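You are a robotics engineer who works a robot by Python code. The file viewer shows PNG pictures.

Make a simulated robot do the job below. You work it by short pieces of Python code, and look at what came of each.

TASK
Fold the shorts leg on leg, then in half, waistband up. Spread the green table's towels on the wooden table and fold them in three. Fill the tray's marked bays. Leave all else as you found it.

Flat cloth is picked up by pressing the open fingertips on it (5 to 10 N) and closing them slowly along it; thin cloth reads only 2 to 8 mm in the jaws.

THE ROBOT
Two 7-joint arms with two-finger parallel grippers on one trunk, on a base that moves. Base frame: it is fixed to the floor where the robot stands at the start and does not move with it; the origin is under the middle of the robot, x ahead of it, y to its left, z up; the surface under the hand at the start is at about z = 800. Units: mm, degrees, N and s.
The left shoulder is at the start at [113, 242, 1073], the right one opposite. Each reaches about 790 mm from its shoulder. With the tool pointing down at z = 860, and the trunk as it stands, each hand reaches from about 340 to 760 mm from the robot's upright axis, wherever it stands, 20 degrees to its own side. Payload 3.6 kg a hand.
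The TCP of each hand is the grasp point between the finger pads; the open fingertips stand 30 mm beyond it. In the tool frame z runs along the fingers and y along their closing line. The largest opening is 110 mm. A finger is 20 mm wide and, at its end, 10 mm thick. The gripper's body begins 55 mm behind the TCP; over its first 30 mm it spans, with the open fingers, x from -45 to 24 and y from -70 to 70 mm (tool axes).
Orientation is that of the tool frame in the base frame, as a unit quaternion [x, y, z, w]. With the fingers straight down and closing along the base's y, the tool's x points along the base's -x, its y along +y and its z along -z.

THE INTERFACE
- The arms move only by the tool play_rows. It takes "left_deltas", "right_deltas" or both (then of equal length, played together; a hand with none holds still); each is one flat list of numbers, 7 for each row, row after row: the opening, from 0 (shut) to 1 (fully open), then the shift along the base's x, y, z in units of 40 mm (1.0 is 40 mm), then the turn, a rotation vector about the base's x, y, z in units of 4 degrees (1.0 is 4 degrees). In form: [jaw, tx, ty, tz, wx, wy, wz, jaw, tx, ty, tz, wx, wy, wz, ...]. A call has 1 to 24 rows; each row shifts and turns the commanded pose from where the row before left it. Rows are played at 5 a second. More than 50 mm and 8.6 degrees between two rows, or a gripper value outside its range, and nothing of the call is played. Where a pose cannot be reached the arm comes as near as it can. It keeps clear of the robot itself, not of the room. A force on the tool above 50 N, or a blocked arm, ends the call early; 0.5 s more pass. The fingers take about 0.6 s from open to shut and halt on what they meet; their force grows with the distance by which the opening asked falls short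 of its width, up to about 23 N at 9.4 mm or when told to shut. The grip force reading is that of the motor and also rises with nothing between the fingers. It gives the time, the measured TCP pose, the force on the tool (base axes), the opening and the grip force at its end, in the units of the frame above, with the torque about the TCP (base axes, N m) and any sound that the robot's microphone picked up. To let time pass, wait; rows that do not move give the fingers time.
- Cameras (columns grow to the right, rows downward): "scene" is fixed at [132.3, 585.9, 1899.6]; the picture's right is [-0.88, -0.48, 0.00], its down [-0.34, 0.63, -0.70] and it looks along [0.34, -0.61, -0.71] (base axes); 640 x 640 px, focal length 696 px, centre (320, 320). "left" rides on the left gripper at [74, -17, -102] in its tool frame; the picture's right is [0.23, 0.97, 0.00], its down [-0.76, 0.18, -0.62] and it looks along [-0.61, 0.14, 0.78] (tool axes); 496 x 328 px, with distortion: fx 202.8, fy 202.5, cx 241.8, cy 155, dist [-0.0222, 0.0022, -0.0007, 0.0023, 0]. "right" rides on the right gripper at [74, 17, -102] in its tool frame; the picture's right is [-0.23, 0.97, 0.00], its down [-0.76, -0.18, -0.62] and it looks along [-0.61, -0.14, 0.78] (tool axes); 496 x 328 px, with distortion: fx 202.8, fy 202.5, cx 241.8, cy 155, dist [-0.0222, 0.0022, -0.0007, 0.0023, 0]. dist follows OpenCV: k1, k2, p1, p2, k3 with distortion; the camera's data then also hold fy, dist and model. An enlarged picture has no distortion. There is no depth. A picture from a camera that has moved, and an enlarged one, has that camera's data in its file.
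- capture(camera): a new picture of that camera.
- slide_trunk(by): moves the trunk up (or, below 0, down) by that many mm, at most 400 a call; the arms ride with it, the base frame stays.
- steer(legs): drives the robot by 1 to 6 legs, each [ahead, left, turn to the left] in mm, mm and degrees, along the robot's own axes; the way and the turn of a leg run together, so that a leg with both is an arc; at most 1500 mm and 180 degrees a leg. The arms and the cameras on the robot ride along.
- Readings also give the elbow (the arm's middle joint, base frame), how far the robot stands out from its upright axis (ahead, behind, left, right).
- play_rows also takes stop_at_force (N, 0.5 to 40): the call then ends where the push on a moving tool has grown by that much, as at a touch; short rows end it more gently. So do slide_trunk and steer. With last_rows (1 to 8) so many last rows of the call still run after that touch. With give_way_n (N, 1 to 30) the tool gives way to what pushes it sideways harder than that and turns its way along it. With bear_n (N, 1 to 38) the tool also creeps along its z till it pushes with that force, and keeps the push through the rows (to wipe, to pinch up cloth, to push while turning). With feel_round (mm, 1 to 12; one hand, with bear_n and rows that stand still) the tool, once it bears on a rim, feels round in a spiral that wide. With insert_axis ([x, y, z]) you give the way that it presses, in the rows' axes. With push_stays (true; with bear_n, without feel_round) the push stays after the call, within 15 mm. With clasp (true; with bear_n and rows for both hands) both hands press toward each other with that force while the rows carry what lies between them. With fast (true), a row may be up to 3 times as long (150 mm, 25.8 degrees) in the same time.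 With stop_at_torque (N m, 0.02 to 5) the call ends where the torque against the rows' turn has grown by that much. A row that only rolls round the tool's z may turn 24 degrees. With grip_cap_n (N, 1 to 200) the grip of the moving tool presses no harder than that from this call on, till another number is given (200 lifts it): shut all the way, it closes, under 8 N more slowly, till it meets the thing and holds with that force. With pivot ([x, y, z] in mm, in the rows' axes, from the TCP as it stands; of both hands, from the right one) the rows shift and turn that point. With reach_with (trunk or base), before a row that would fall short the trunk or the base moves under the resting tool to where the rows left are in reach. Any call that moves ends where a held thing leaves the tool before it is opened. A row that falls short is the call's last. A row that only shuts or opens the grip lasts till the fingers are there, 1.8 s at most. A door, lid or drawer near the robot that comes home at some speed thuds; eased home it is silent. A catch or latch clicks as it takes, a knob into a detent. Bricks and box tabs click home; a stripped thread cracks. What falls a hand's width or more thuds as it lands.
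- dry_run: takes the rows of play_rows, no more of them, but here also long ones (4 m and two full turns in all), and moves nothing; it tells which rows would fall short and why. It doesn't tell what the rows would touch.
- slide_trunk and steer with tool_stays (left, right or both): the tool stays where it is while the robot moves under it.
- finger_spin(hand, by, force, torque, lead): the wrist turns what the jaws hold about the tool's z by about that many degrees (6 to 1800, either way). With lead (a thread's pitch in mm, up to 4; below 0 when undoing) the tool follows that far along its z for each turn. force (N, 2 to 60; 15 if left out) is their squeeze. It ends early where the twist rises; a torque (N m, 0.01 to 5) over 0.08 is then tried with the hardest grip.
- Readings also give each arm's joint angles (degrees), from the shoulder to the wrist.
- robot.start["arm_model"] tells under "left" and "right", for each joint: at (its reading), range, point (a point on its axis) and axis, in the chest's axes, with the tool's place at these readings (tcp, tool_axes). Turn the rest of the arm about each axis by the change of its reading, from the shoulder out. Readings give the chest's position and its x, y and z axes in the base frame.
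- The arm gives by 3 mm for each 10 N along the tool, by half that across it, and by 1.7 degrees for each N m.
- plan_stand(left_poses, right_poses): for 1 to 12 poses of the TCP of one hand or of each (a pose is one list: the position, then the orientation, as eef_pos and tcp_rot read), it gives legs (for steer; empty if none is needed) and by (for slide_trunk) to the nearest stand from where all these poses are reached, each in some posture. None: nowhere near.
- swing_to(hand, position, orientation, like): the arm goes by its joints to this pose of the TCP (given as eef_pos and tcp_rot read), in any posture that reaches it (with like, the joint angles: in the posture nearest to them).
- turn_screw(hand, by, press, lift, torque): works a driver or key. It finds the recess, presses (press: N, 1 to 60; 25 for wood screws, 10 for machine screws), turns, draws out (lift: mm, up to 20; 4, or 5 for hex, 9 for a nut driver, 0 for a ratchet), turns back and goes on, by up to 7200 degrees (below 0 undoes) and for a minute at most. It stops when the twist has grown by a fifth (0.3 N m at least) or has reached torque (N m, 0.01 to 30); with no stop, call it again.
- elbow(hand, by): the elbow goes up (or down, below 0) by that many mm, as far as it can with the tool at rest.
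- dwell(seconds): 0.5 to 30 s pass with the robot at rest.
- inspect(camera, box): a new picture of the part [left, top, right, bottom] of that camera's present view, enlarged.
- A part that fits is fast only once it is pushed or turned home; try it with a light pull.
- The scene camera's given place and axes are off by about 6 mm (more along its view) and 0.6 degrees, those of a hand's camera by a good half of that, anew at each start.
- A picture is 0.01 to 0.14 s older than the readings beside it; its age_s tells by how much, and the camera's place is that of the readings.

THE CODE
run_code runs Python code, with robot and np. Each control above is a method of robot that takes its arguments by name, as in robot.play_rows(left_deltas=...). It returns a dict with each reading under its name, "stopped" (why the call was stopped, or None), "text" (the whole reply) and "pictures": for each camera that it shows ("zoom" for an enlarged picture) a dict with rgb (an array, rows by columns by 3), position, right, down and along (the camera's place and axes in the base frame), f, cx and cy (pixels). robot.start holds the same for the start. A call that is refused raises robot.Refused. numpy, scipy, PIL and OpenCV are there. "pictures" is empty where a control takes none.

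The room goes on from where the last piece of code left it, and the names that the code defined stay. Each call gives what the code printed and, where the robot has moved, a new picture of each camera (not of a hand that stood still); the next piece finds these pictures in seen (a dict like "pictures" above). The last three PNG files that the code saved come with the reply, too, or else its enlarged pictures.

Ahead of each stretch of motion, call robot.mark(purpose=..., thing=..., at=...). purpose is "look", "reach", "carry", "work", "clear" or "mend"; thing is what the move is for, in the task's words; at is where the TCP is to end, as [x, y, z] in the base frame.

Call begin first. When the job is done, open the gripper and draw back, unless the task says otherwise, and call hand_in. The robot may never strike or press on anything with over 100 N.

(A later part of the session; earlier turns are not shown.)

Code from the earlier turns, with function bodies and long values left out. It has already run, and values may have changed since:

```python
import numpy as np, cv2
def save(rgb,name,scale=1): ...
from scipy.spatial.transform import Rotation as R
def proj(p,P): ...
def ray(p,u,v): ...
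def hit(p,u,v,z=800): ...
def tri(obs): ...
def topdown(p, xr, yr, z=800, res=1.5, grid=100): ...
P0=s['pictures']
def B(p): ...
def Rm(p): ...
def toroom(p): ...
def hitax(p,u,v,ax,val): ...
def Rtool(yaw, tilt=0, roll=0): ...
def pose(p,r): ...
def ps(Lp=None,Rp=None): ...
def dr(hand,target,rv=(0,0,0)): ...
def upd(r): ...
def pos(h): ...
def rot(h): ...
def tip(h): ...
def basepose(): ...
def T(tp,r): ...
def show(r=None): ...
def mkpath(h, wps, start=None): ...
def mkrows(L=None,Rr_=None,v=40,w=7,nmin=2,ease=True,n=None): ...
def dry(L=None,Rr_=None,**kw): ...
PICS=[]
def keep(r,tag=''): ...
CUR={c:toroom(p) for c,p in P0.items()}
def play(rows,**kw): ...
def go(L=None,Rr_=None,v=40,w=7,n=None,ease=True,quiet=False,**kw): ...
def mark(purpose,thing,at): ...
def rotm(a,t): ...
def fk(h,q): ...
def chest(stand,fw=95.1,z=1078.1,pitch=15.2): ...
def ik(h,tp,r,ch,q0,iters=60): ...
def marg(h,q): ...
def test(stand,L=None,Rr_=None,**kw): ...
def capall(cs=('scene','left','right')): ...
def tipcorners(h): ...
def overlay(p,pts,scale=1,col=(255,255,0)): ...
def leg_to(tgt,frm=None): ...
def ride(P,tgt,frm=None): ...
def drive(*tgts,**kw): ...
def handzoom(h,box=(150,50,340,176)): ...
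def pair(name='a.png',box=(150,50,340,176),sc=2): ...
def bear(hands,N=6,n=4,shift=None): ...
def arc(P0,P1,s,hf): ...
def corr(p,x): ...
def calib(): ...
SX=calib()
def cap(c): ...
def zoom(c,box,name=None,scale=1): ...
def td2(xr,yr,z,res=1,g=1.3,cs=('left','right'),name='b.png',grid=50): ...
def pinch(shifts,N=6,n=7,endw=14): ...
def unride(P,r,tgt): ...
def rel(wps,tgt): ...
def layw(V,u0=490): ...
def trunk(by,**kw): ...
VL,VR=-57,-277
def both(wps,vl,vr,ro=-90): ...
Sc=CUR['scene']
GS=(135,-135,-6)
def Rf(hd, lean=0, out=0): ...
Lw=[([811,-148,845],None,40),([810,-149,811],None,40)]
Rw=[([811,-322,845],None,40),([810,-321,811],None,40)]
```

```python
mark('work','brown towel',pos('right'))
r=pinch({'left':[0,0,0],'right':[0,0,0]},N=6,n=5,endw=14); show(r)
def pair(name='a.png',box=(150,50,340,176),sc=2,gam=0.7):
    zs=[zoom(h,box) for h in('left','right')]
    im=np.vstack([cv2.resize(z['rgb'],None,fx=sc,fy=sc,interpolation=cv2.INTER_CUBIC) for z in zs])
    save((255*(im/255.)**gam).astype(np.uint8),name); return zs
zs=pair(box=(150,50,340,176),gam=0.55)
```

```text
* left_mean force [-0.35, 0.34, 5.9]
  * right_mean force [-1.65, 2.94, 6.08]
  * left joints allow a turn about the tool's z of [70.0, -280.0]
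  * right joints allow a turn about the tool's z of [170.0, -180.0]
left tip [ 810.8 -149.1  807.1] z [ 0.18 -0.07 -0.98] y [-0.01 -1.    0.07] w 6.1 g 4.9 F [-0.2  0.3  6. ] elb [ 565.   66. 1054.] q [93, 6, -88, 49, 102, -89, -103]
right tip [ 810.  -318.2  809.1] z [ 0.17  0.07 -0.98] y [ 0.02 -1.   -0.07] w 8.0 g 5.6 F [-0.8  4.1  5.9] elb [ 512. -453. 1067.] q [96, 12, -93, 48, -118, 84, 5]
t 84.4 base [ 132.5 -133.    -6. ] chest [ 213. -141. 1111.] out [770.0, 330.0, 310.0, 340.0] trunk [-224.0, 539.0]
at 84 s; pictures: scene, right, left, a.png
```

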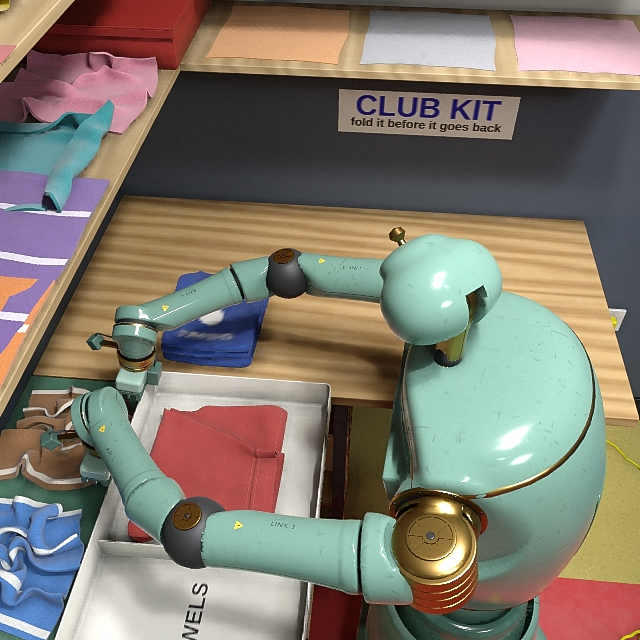

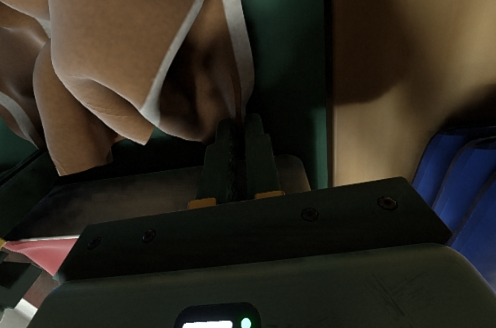

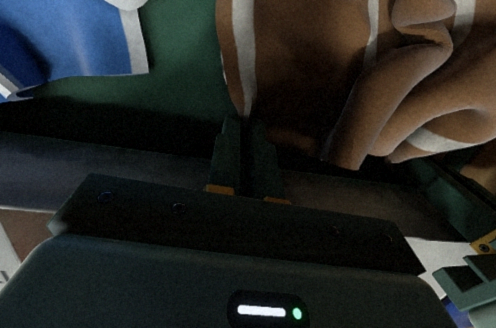

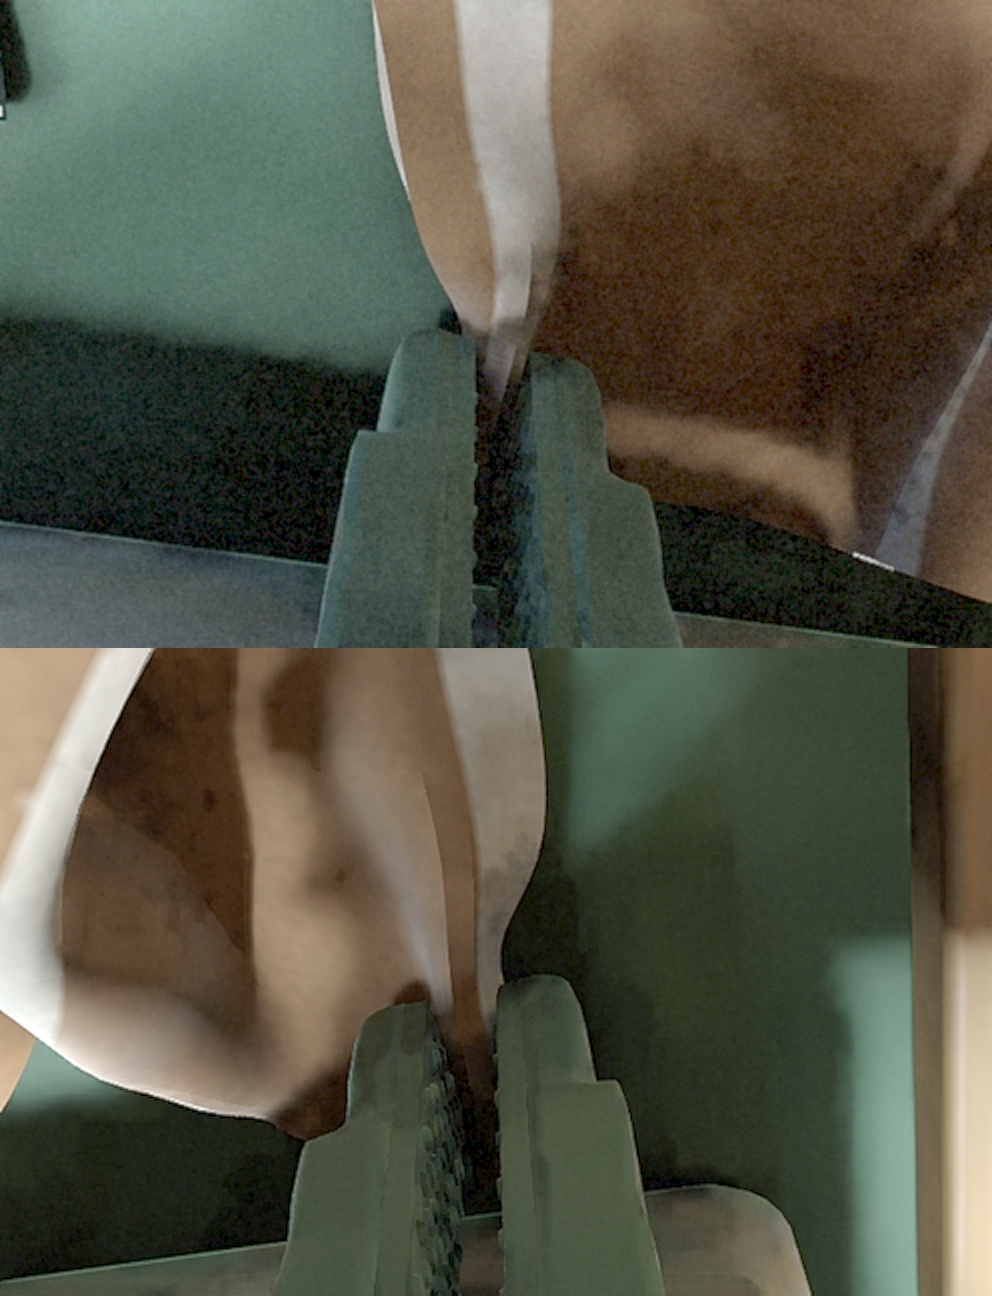

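```python
Lw=[([813,-145,870],Rf(0,12,-4),0),([812,-105,935],Rf(0,20,-6),0),([800,-55,990],Rf(0,30,-10),0)]
Rw=[([813,-322,870],Rf(0,12,4),0),([812,-345,935],Rf(0,20,6),0),([800,-385,990],Rf(0,30,10),0)]
if dry(Lw,Rw,v=28):
    mark('carry','brown towel',T(*Rw[-1][:2])); go(Lw,Rw,v=28)
capall(); zs=pair(box=(0,0,496,328)); zsn=zoom('scene',[0,250,300,550],'c.png')
```

```text
10 rows: every row is in reach
  * left joints allow a turn about the tool's z of [80.0, -260.0]
  * right joints allow a turn about the tool's z of [180.0, -190.0]
left tip [801.2 -56.2 986.6] z [ 0.48 -0.17 -0.86] y [-0.09 -0.98  0.15] w 5.8 g 3.3 F [ 0.3 -0.2 -0.7] elb [ 544.  225. 1125.] q [106, 35, -82, 93, 99, -92, -91]
right tip [ 800.8 -388.4  986.4] z [ 0.49  0.17 -0.85] y [ 0.08 -0.99 -0.15] w 6.6 g 1.8 F [ 0.2  1.  -2.3] elb [ 451. -581. 1134.] q [109, 38, -86, 83, -121, 81, 15]
t 86.9 base [ 132.5 -133.    -6.1] chest [ 215. -142. 1110.] out [710.0, 330.0, 470.0, 480.0] trunk [-224.0, 539.0]
at 88 s; pictures: scene, right, left, a.png, c.png
```

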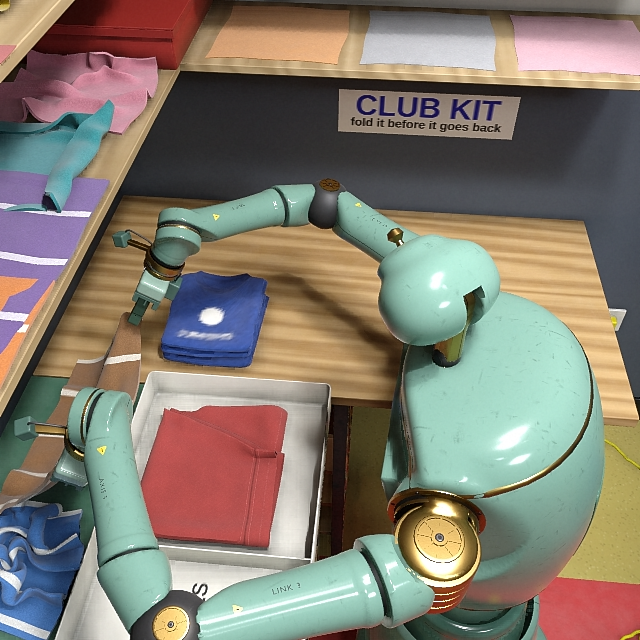

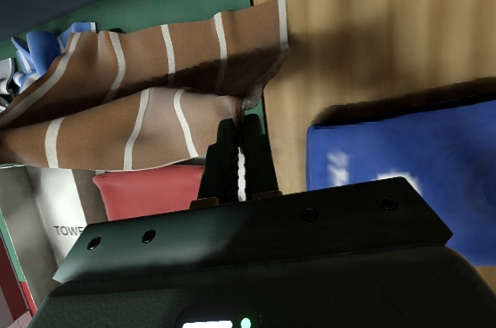

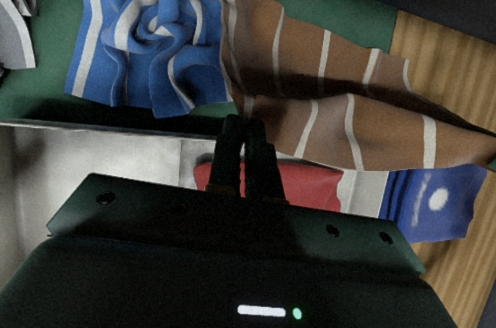

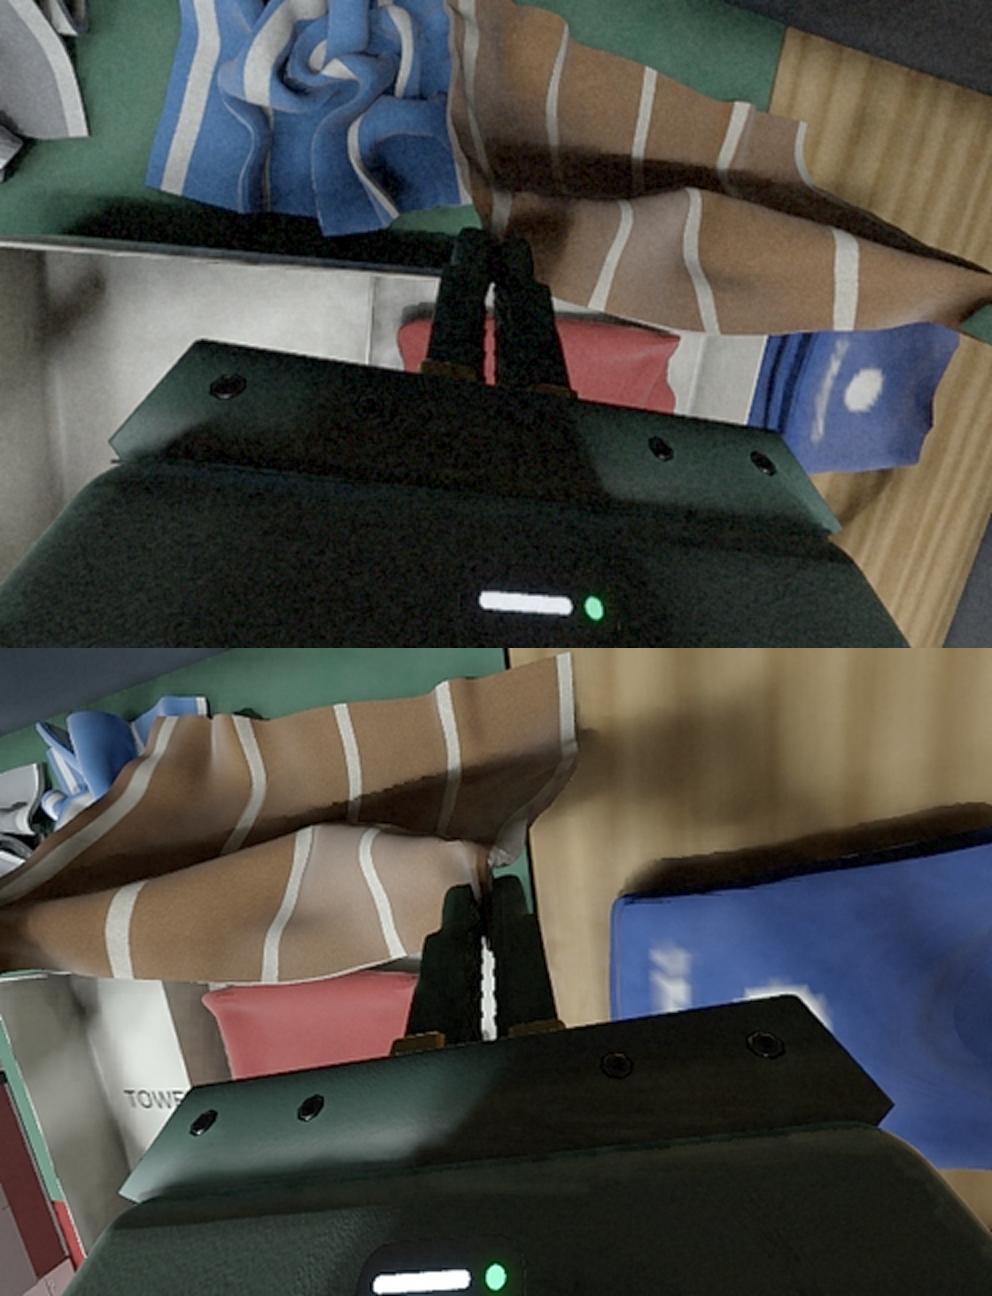

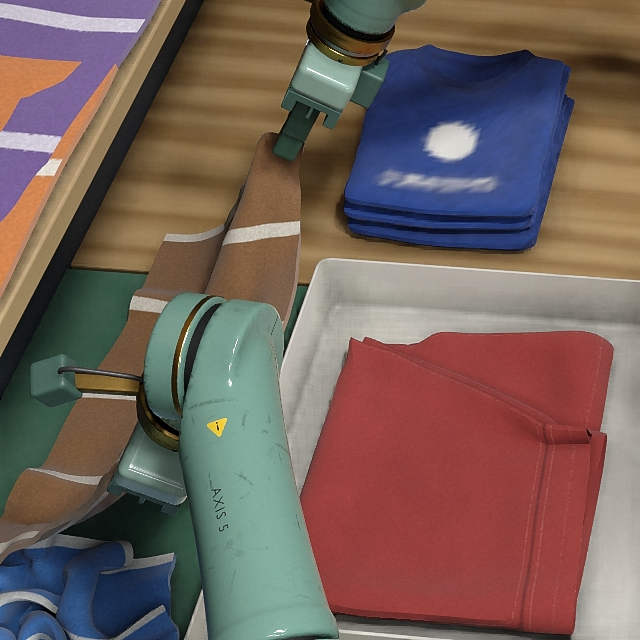

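```python
for uv in[(568,656),(444,684),(342,705),(238,717),(168,718)]: print(hit(zs[1],uv[0]/2,(uv[1]-648)/2,807).round())
for a,b in[((602,310),(124,978)),((712,332),(270,980)),((846,330),(398,958))]:
    print(tri([(zs[0],a[0]/2,a[1]/2),(zs[1],b[0]/2,(b[1]-648)/2)]))
td2((700,1100),(-450,350),807,res=0.9,cs=('left','right'),g=1.3)
```

```text
[ 969. -424.  807.]
[ 974. -324.  807.]
[ 981. -228.  807.]
[ 996. -114.  807.]
[1015.  -29.  807.]
(array([ 774.68970493, -128.67303272,  959.88025978]), [array([ 0.1, -0.7]), array([0.1, 0.6])])
(array([ 762.22227169, -224.58157657,  939.64315193]), [array([ 0., -1.]), array([0., 1.])])
(array([ 771.48559627, -324.8261723 ,  951.88943025]), [array([ 0.1, -1.1]), array([0.1, 1.4])])
at 88 s; pictures: b.png
```

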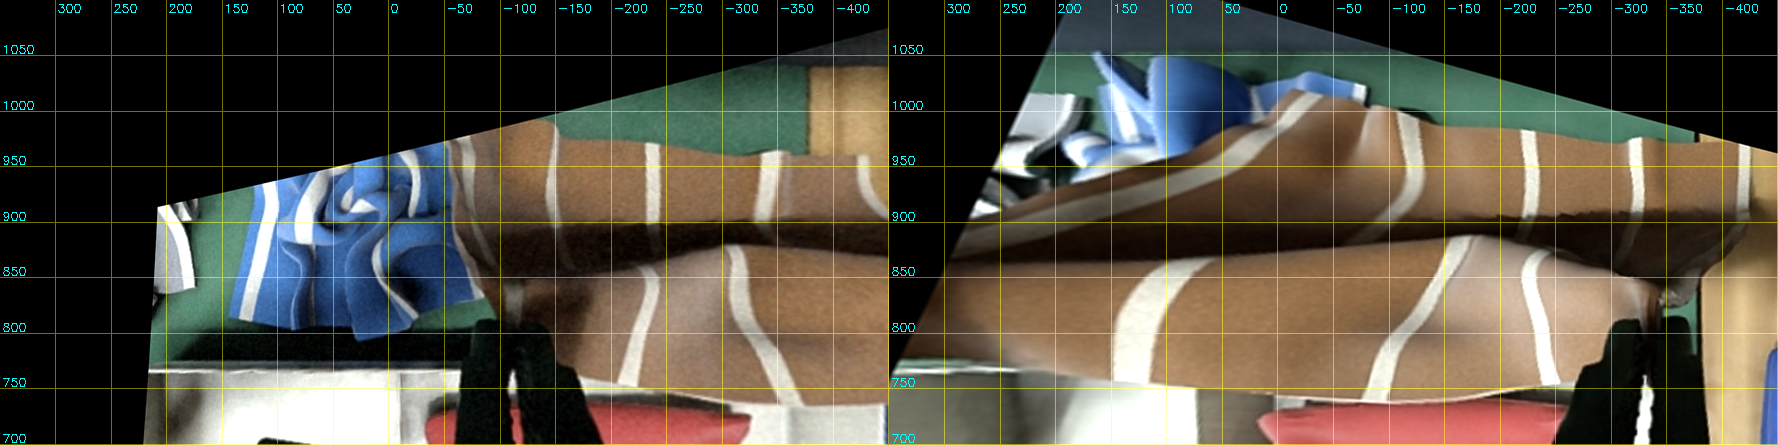

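```python
def two(wps,vc,half,hd=0,out=12):
    # wps: (U,z,lean[,half]) at the green table
    L=[];Rr=[]
    for w in wps:
        hf=w[3] if len(w)>3 else half; c=w[4] if len(w)>4 else vc
        L.append(([w[0],c+hf,w[1]],Rf(hd,w[2],-out),0)); Rr.append(([w[0],c-hf,w[1]],Rf(hd,w[2],out),0))
    return L,Rr
Lw,Rw=two([(757,1070,42,170,-218),(718,1150,50,172,-205),(690,1190,52,172,-195)],-200,172)
if dry(Lw,Rw,v=28):
    mark('carry','brown towel',T(*Rw[-1][:2])); go(Lw,Rw,v=28,grip_cap_n=15)
    capall(); zs=pair(box=(0,0,496,328)); zsn=zoom('scene',[0,200,350,550],'c.png')
```

```text
11 rows: every row is in reach
  * left joints allow a turn about the tool's z of [100.0, -250.0]
  * right joints allow a turn about the tool's z of [170.0, -210.0]
left tip [ 689.   -22.1 1190.2] z [ 0.77 -0.21 -0.6 ] y [-0.16 -0.98  0.13] w 4.5 g 14.2 F [ 0.4 -0.7 -1.1] elb [ 481.  289. 1213.] q [129, 48, -74, 121, 109, -106, -73]
right tip [ 689.5 -366.4 1189.1] z [ 0.77  0.21 -0.6 ] y [ 0.16 -0.98 -0.13] w 4.6 g 13.7 F [ 0.   1.4 -2.9] elb [ 380. -632. 1195.] q [126, 52, -75, 113, -126, 90, 28]
t 90.2 base [ 132.5 -133.    -6.1] chest [ 215. -142. 1110.] out [590.0, 330.0, 520.0, 540.0] trunk [-224.0, 539.0]
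at 92 s; pictures: scene, right, left, a.png, c.png
```

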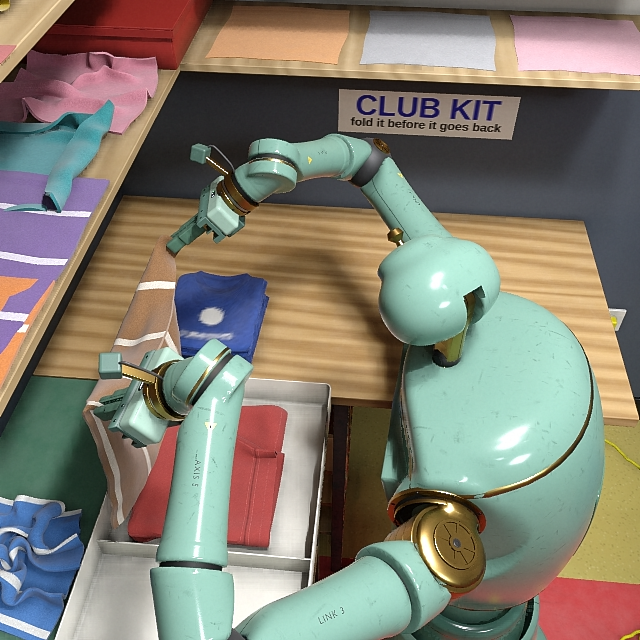

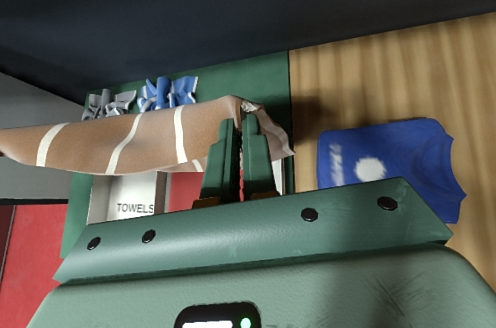

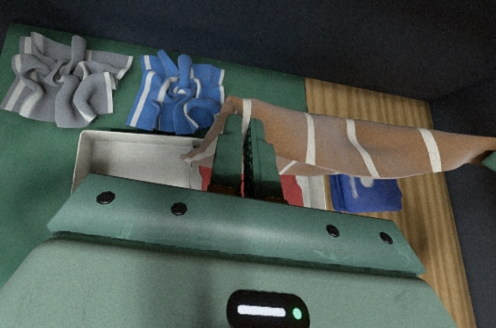

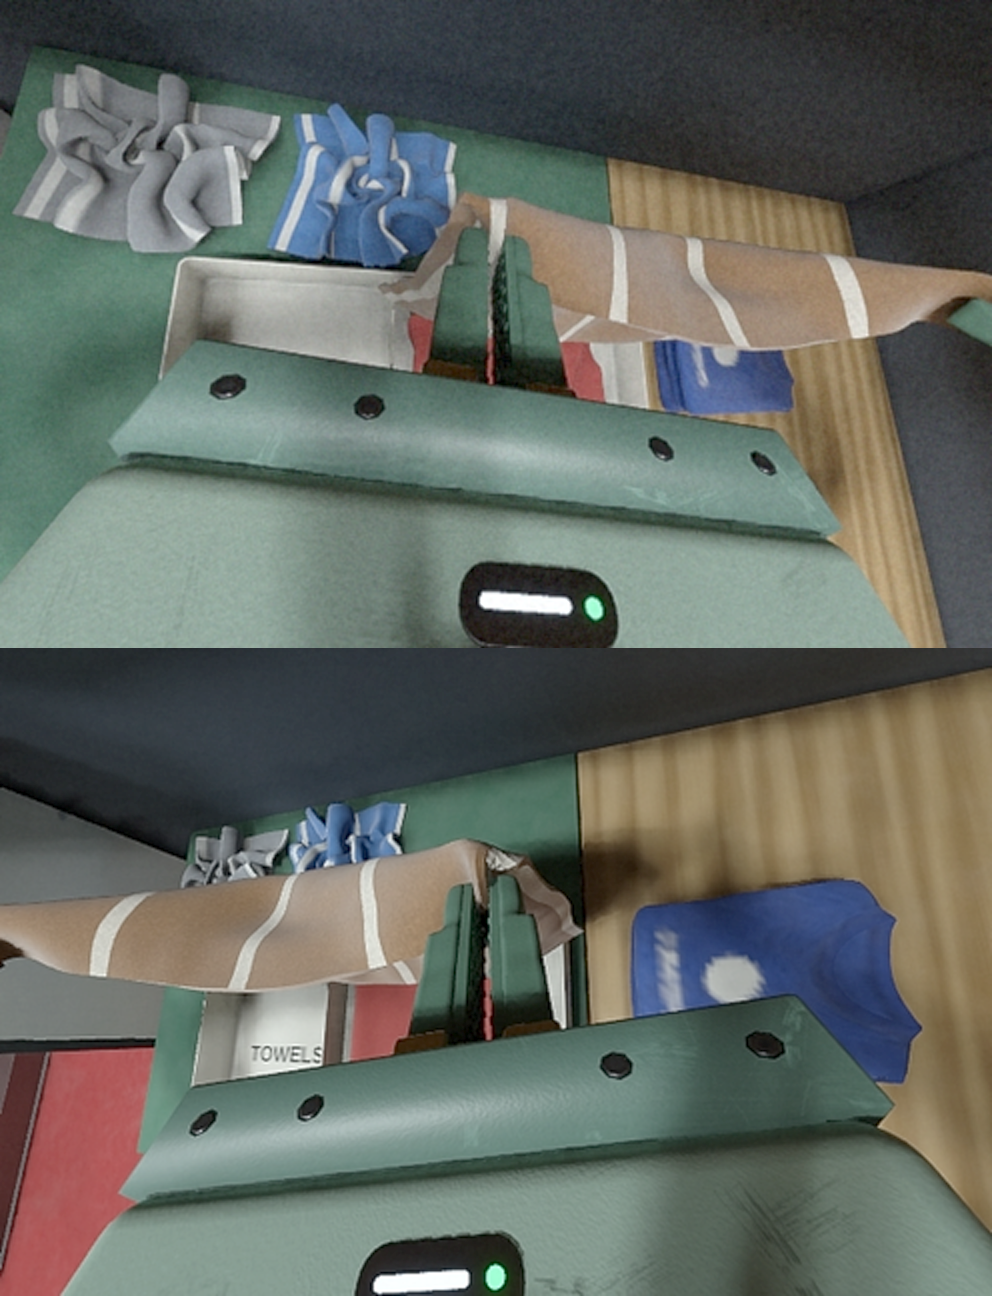

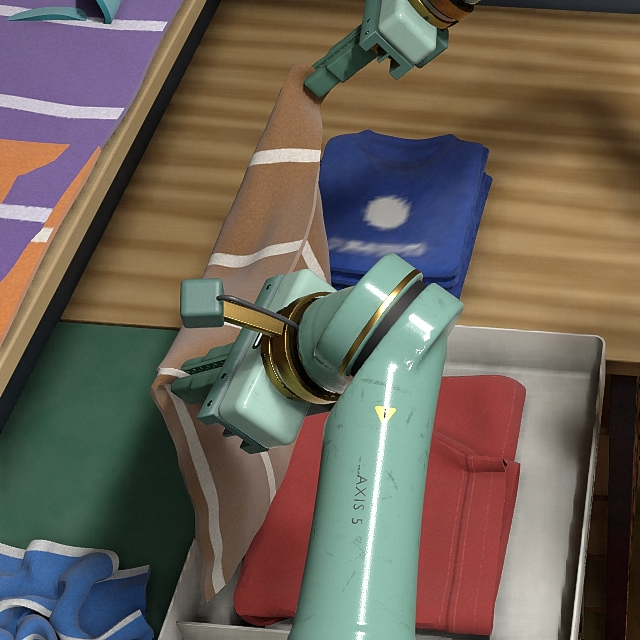

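```python
print(tri([(zs[0],382/2,290/2),(zsn,211,601)]))
GREEN=dict(CUR)
zg=zoom('left',[0,20,250,150]); 
save(np.clip(1.2*topdown(zg,(720,1080),(-130,500),z=808,res=0.55,grid=50),0,255).astype(np.uint8),'b.png')
print(tip('left'),tip('right'))
WS=(110,-100,-90)
print(ride(tip('left'),WS),ride(tip('right'),WS))
```

```text
(array([726.3371887 ,   5.25201386, 927.69022652]), [array([0.9, 4.1]), array([-10.7,   0.1])])
[ 688.99836906  -22.06448153 1190.24578527] [ 689.51154266 -366.35577194 1189.07920993]
[ 279.48348682 -641.55692115 1190.24578527] [ -62.80387516 -678.65298338 1189.07920993]
at 94 s; pictures: b.png
```

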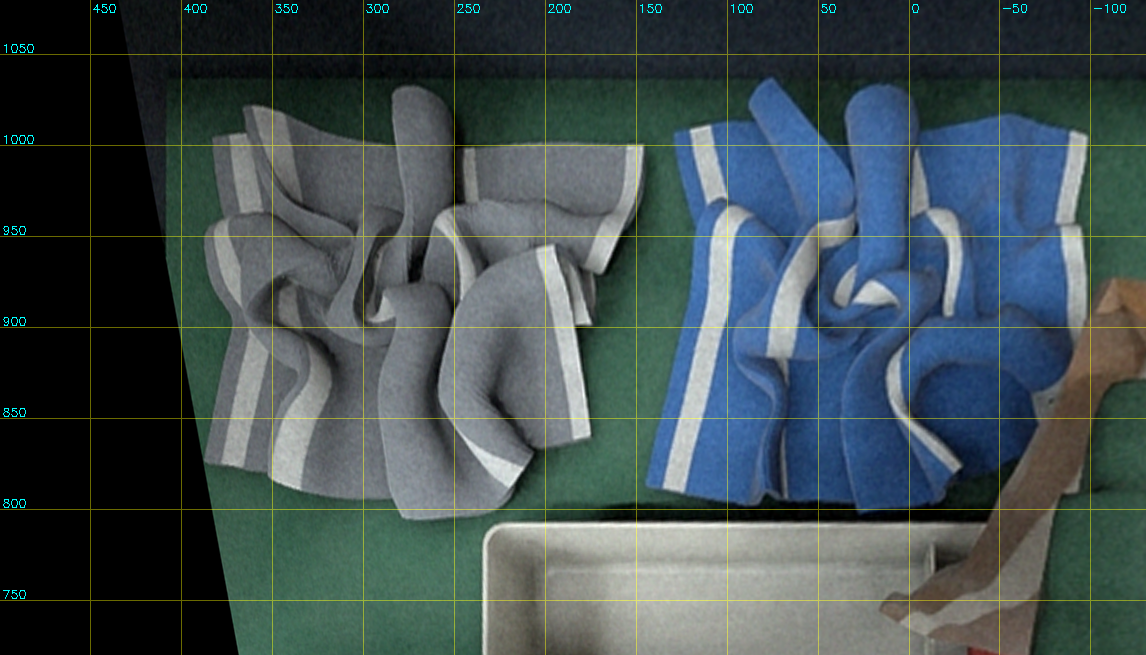

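```python
UC=110; VN,VF=-462,-718
def foldposes(side,near,leanN=-4,leanF=16,UC=UC,VN=VN,VF=VF):
    # side=-1: right end, +1: left end ; near: which hand is near
    us=[(side*190,810),(side*175,830),(side*70,900),(-side*32,822),(-side*75,822)]
    N=[([UC+u,VN,z],Rf(-90,leanN,0),0) for u,z in us]; F=[([UC+u,VF,z],Rf(-90,leanF,0),0) for u,z in us]
    return (N,F) if near=='left' else (F,N)
def dryrel(L,Rr,stand,pre=True):
    # go via a wide, high pose so that only the poses themselves are tested
    L2=rel(L,stand);R2=rel(Rr,stand)
    rows={}
    for h,w,sg in(('left',L2,1),('right',R2,-1)):
        b=basepose(); side=R.from_euler('z',b[2],degrees=True).apply([0,sg*130,0])
        pts=[(np.array(w[0][0])+side+[0,0,60],w[0][1])]+[(x[0],x[1]) for x in w]
        p,r=pos(h),rot(h); a=[]
        for P,Q in pts:
            t=T(P,Q); a.append(np.r_[0,B(t-p)/40,B((Q*r.inv()).as_rotvec(degrees=True))/4]); p,r=t,Q
        rows[h+'_deltas']=np.array(a).ravel().tolist()
    t=robot.dry_run(**rows)['text']; return t[:420]
for side,near,hd,bv in[(-1,'left',-96,-95),(-1,'right',-100,-95),(1,'left',-80,-95),(1,'left',-76,-95)]:
    print(side,near,hd,bv,dryrel(*foldposes(side,near),(UC,bv,hd)))
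```

```text
-1 left -96 -95 every row is in reach
-1 right -100 -95 every row is in reach
1 left -80 -95 every row is in reach
1 left -76 -95 every row is in reach
at 94 s; pictures: scene
```

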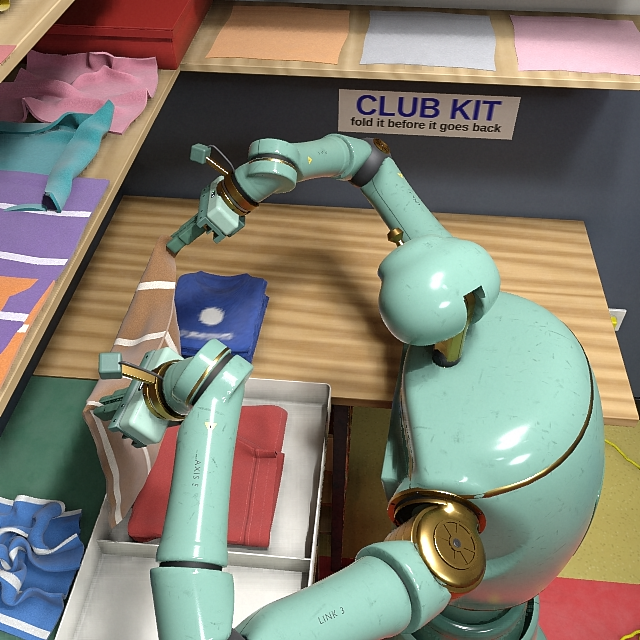

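```python
for hd,bv in[(-88,-95),(-86,-100),(-90,-105)]:
    for side,near,lf in[(-1,'left',10),(1,'left',25),(1,'right',10)]:
        print(hd,bv,side,near,dryrel(*foldposes(side,near,leanF=lf),(UC,bv,hd))[:260])
```

```text
-88 -95 -1 left left hand would fall short: row 2 (row 2: joint 2 at its end (1 is at the shoulder); short by 6.0 mm and 0.0 degrees; another posture of the arm reaches the last pose; with reach_with the robot looks for a place from which the rows are in reach)
-88 -95 1 left right hand would fall short: row 2, 3 (row 2: joint 2 at its end (1 is at the shoulder); short by 26.0 mm and 0.0 degrees; another posture of the arm reaches the last pose; with reach_with the robot looks for a place from which the rows are in reach)
-88 -95 1 right every row is in reach
-86 -100 -1 left left hand would fall short: row 2, 3 (row 2: joint 2 at its end (1 is at the shoulder); short by 19.0 mm and 0.0 degrees; another posture of the arm reaches the last pose; with reach_with the robot looks for a place from which the rows are in reach)
-86 -100 1 left right hand would fall short: row 2 (row 2: joint 2 at its end (1 is at the shoulder); short by 8.0 mm and 0.0 degrees; another posture of the arm reaches the last pose; with reach_with the robot looks for a place from which the rows are in reach)
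-86 -100 1 right every row is in reach
-90 -105 -1 left every row is in reach
-90 -105 1 left right hand would fall short: row 2, 3 (row 2: joint 2 at its end (1 is at the shoulder); short by 35.0 mm and 0.0 degrees; another posture of the arm reaches the last pose; with reach_with the robot looks for a place from which the rows are in reach)
-90 -105 1 right every row is in reach
at 94 s; pictures: scene
```

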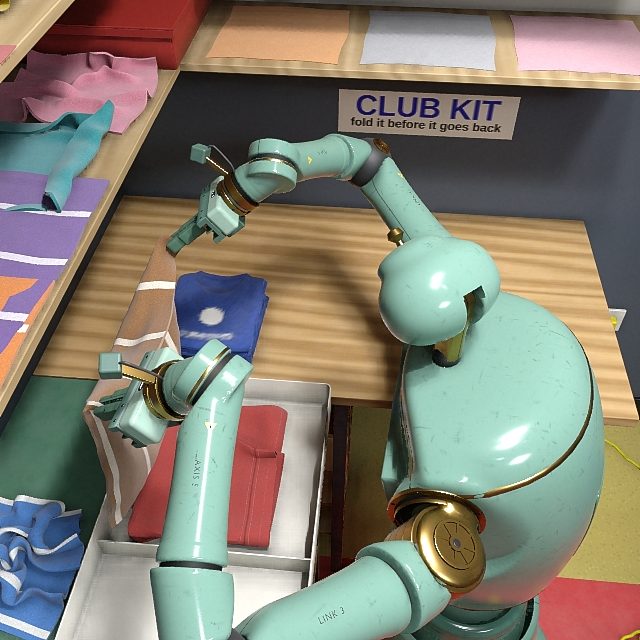

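```python
pr=[p for p in PICS if p['cam']=='right' and 27<(p['t'] or 0)<30]; print([(p['cam'],p['t']) for p in PICS][:40])
S0=corr(toroom(P0['scene']),SX)
if not pr: pr=[p for p in PICS if p['cam']=='right'][4:5]
save(pr[0]['rgb'],'a.png',2)
zz=zoom('scene',[140,0,340,200],'b.png')
print(tri([(pr[0],473,141),(S0,339,131)]),tri([(pr[0],135,195),(S0,512,139)]))
```

```text
[('scene', None), ('left', None), ('right', None), ('scene', None), ('left', None), ('right', None), ('scene', None), ('left', None), ('right', None), ('scene', None), ('left', None), ('right', None), ('scene', None), ('left', None), ('right', None), ('scene', None), ('left', None), ('right', None), ('scene', None), ('left', None), ('right', None), ('scene', None), ('left', None), ('right', None), ('scene', None), ('scene', None), ('left', None), ('right', None), ('scene', None), ('left', None), ('right', None), ('scene', None), ('left', None), ('right', None), ('scene', None), ('left', None), ('right', None), ('scene', None), ('left', None), ('right', None)]
(array([  463.41111917, -1031.64993406,  1031.06317636]), [array([ 1.6, -2.4]), array([ 0.6, -1.2])]) (array([   50.56732454, -1024.01491328,  1035.39395304]), [array([-0.3, -0.1]), array([-0.1, -0.1])])
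at 94 s; pictures: a.png, b.png
```

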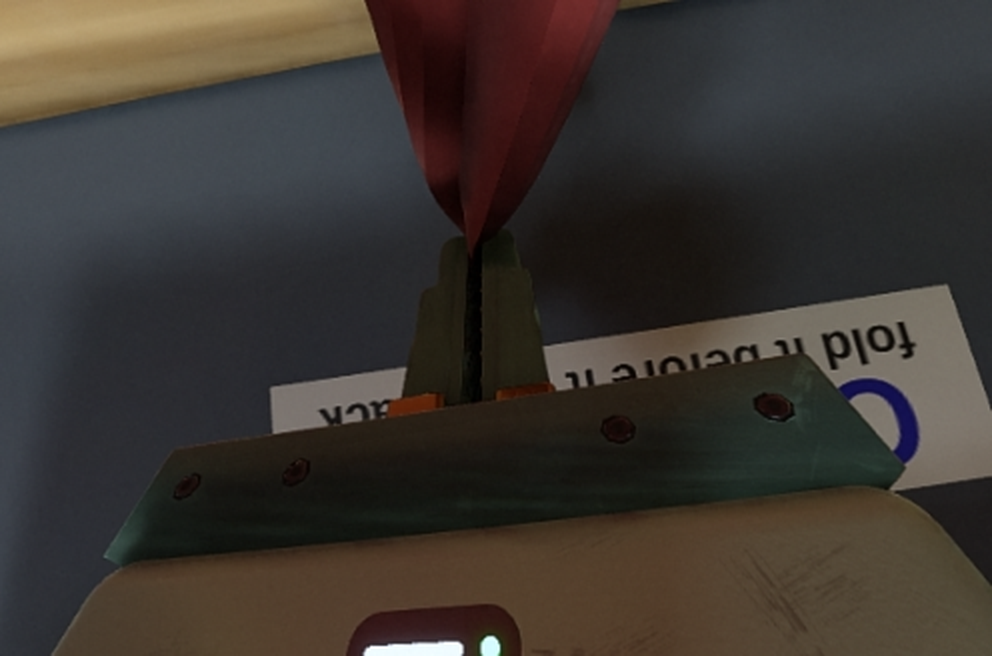

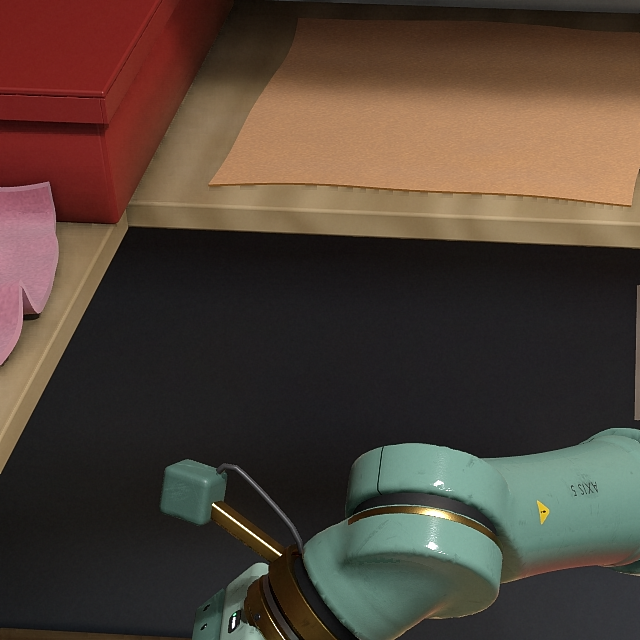

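```python
WS=(110,-92,-94)
mark('carry','brown towel',ride(pos('right'),WS))
drive(WS)
capall(); zs=pair(box=(0,0,496,328)); zsn=zoom('scene',[320,60,640,380],'c.png')
```

```text
left tip [ 245.8 -643.5 1189.9] z [-0.18 -0.78 -0.6 ] y [-0.98  0.12  0.13] w 4.3 g 14.0 F [-0.3 -0.4 -0.9] elb [ 548. -422. 1213.] q [129, 48, -74, 121, 109, -106, -73]
right tip [ -98.  -658.6 1189.2] z [ 0.24 -0.76 -0.6 ] y [-0.97 -0.21 -0.13] w 4.5 g 13.7 F [ 1.2 -0.7 -2.7] elb [-376. -359. 1195.] q [126, 52, -75, 113, -126, 90, 27]
t 97.9 base [110.1 -92.6 -93.4] chest [ 107. -175. 1110.] out [590.0, 300.0, 520.0, 540.0] trunk [-223.0, 540.0]
at 99 s; pictures: scene, right, left, a.png, c.png
```

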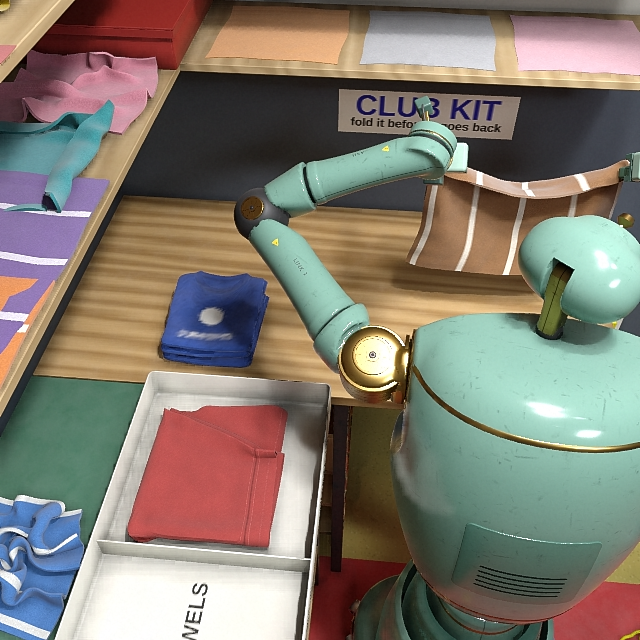

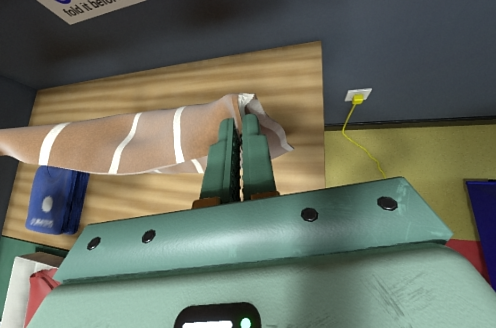

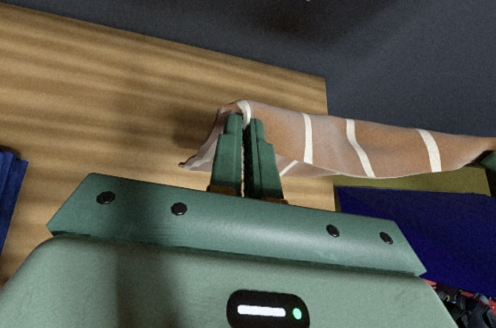

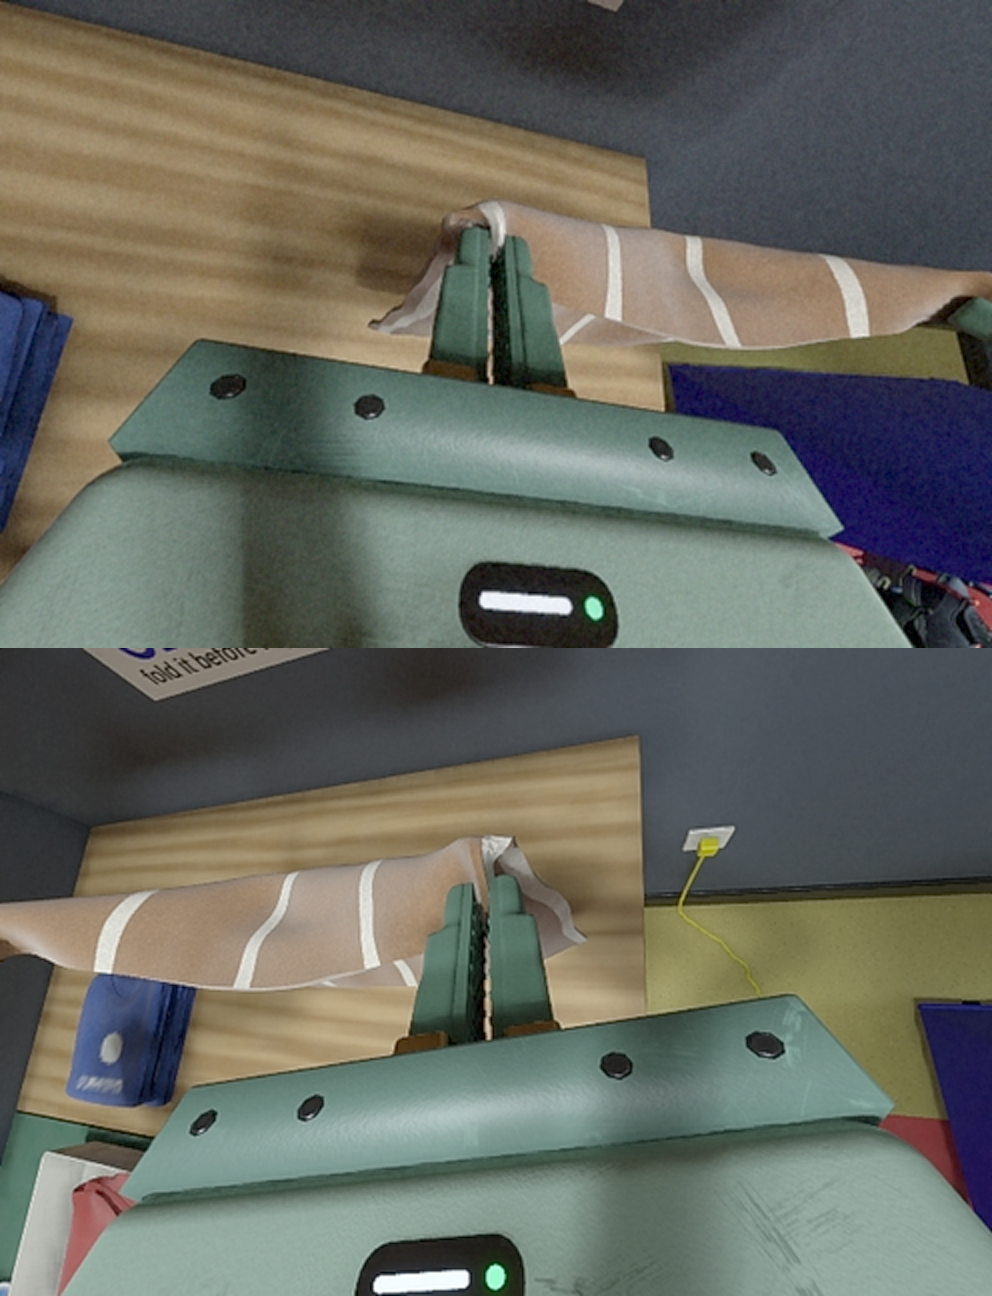

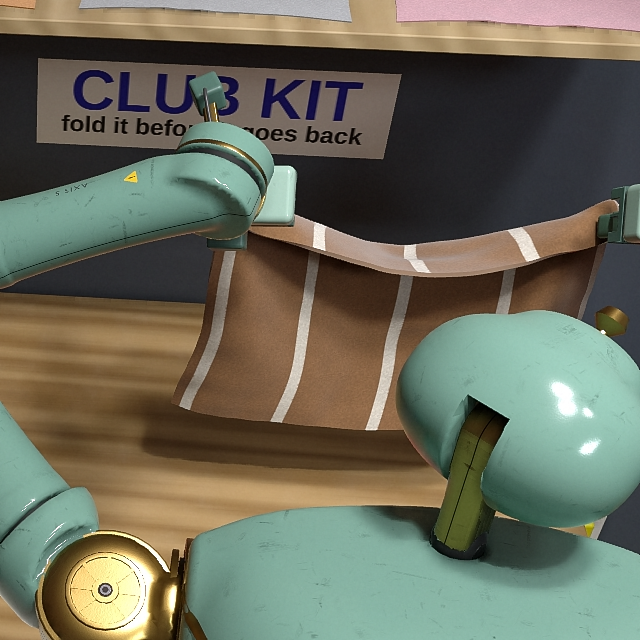

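```python
print(tri([(zs[0],369/2,326/2),(zsn,173,403)]))
for uv in[(277,421),(372,430)]: print(hitax(zsn,*uv,1,-660).round())
def layT(wps,uc=110,hd=-90):
    L=[];Rr=[]
    for V,z,ln,hf,out in wps:
        L.append(([uc+hf,V,z],Rf(hd,ln,-out),0)); Rr.append(([uc-hf,V,z],Rf(hd,ln,out),0))
    return L,Rr
W=[(-720,1120,46,176,10),(-745,1085,42,177,9),(-735,1068,40,177,8),(-690,1048,34,177,6),(-600,965,20,177,3),(-510,880,4,177,0),(-468,835,-6,177,0),(-465,812,-6,177,0)]
dry(*layT(W),v=25)
```

```text
(array([ 287.14624189, -646.86216418,  950.03938657]), [array([-0.2, -0. ]), array([ 0.4, -0. ])])
[ 175. -660.  924.]
[  73. -660.  920.]
25 rows: every row is in reach
at 100 s; pictures: scene
```

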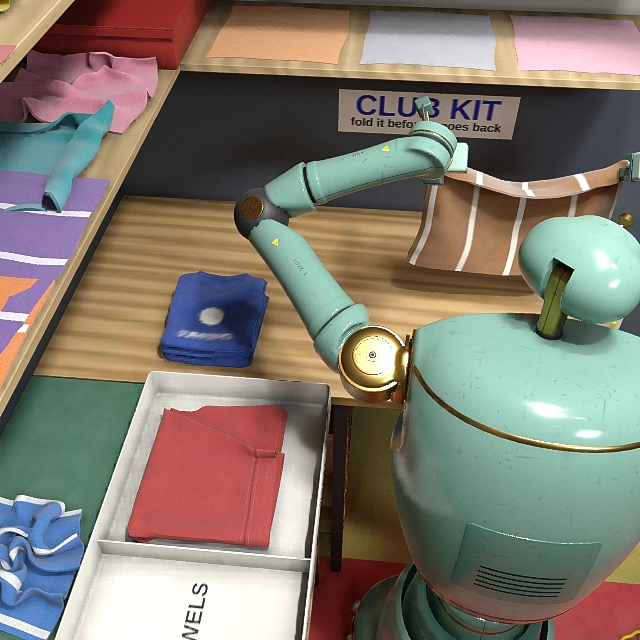

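```python
W=[(-715,1122,46,175,10),(-755,1080,42,176,9),(-735,1050,38,177,8),(-675,1018,32,177,6),(-590,950,18,177,3),(-510,880,4,177,0),(-470,842,-6,177,0)]
Lw,Rw=layT(W)
if dry(Lw,Rw,v=27):
    mark('work','brown towel',T(*Rw[-1][:2])); go(Lw,Rw,v=27)
    capall(); zs=pair(box=(0,0,496,328)); td2((-200,420),(-820,-360),807,res=0.8,g=1.2)
```

```text
22 rows: every row is in reach
  * left joints allow a turn about the tool's z of [140.0, -260.0]
  * right joints allow a turn about the tool's z of [150.0, -230.0]
left tip [ 286.8 -469.4  842.6] z [ 0.   0.1 -1. ] y [-1.    0.01 -0.  ] w 4.3 g 14.2 F [-0.3 -0.5 -0.1] elb [ 568. -429. 1093.] q [101, 54, -97, 133, 121, -103, -65]
right tip [ -67.  -469.2  842. ] z [-0.    0.1  -0.99] y [-1. -0.  0.] w 4.5 g 13.3 F [ 0.1 -0.1  0.9] elb [-344. -413. 1090.] q [100, 43, -96, 126, -123, 104, 47]
t 104.8 base [110.1 -92.6 -93.4] chest [ 106. -175. 1109.] out [500.0, 300.0, 540.0, 500.0] trunk [-223.0, 540.0]
at 105 s; pictures: scene, right, left, a.png, b.png
```

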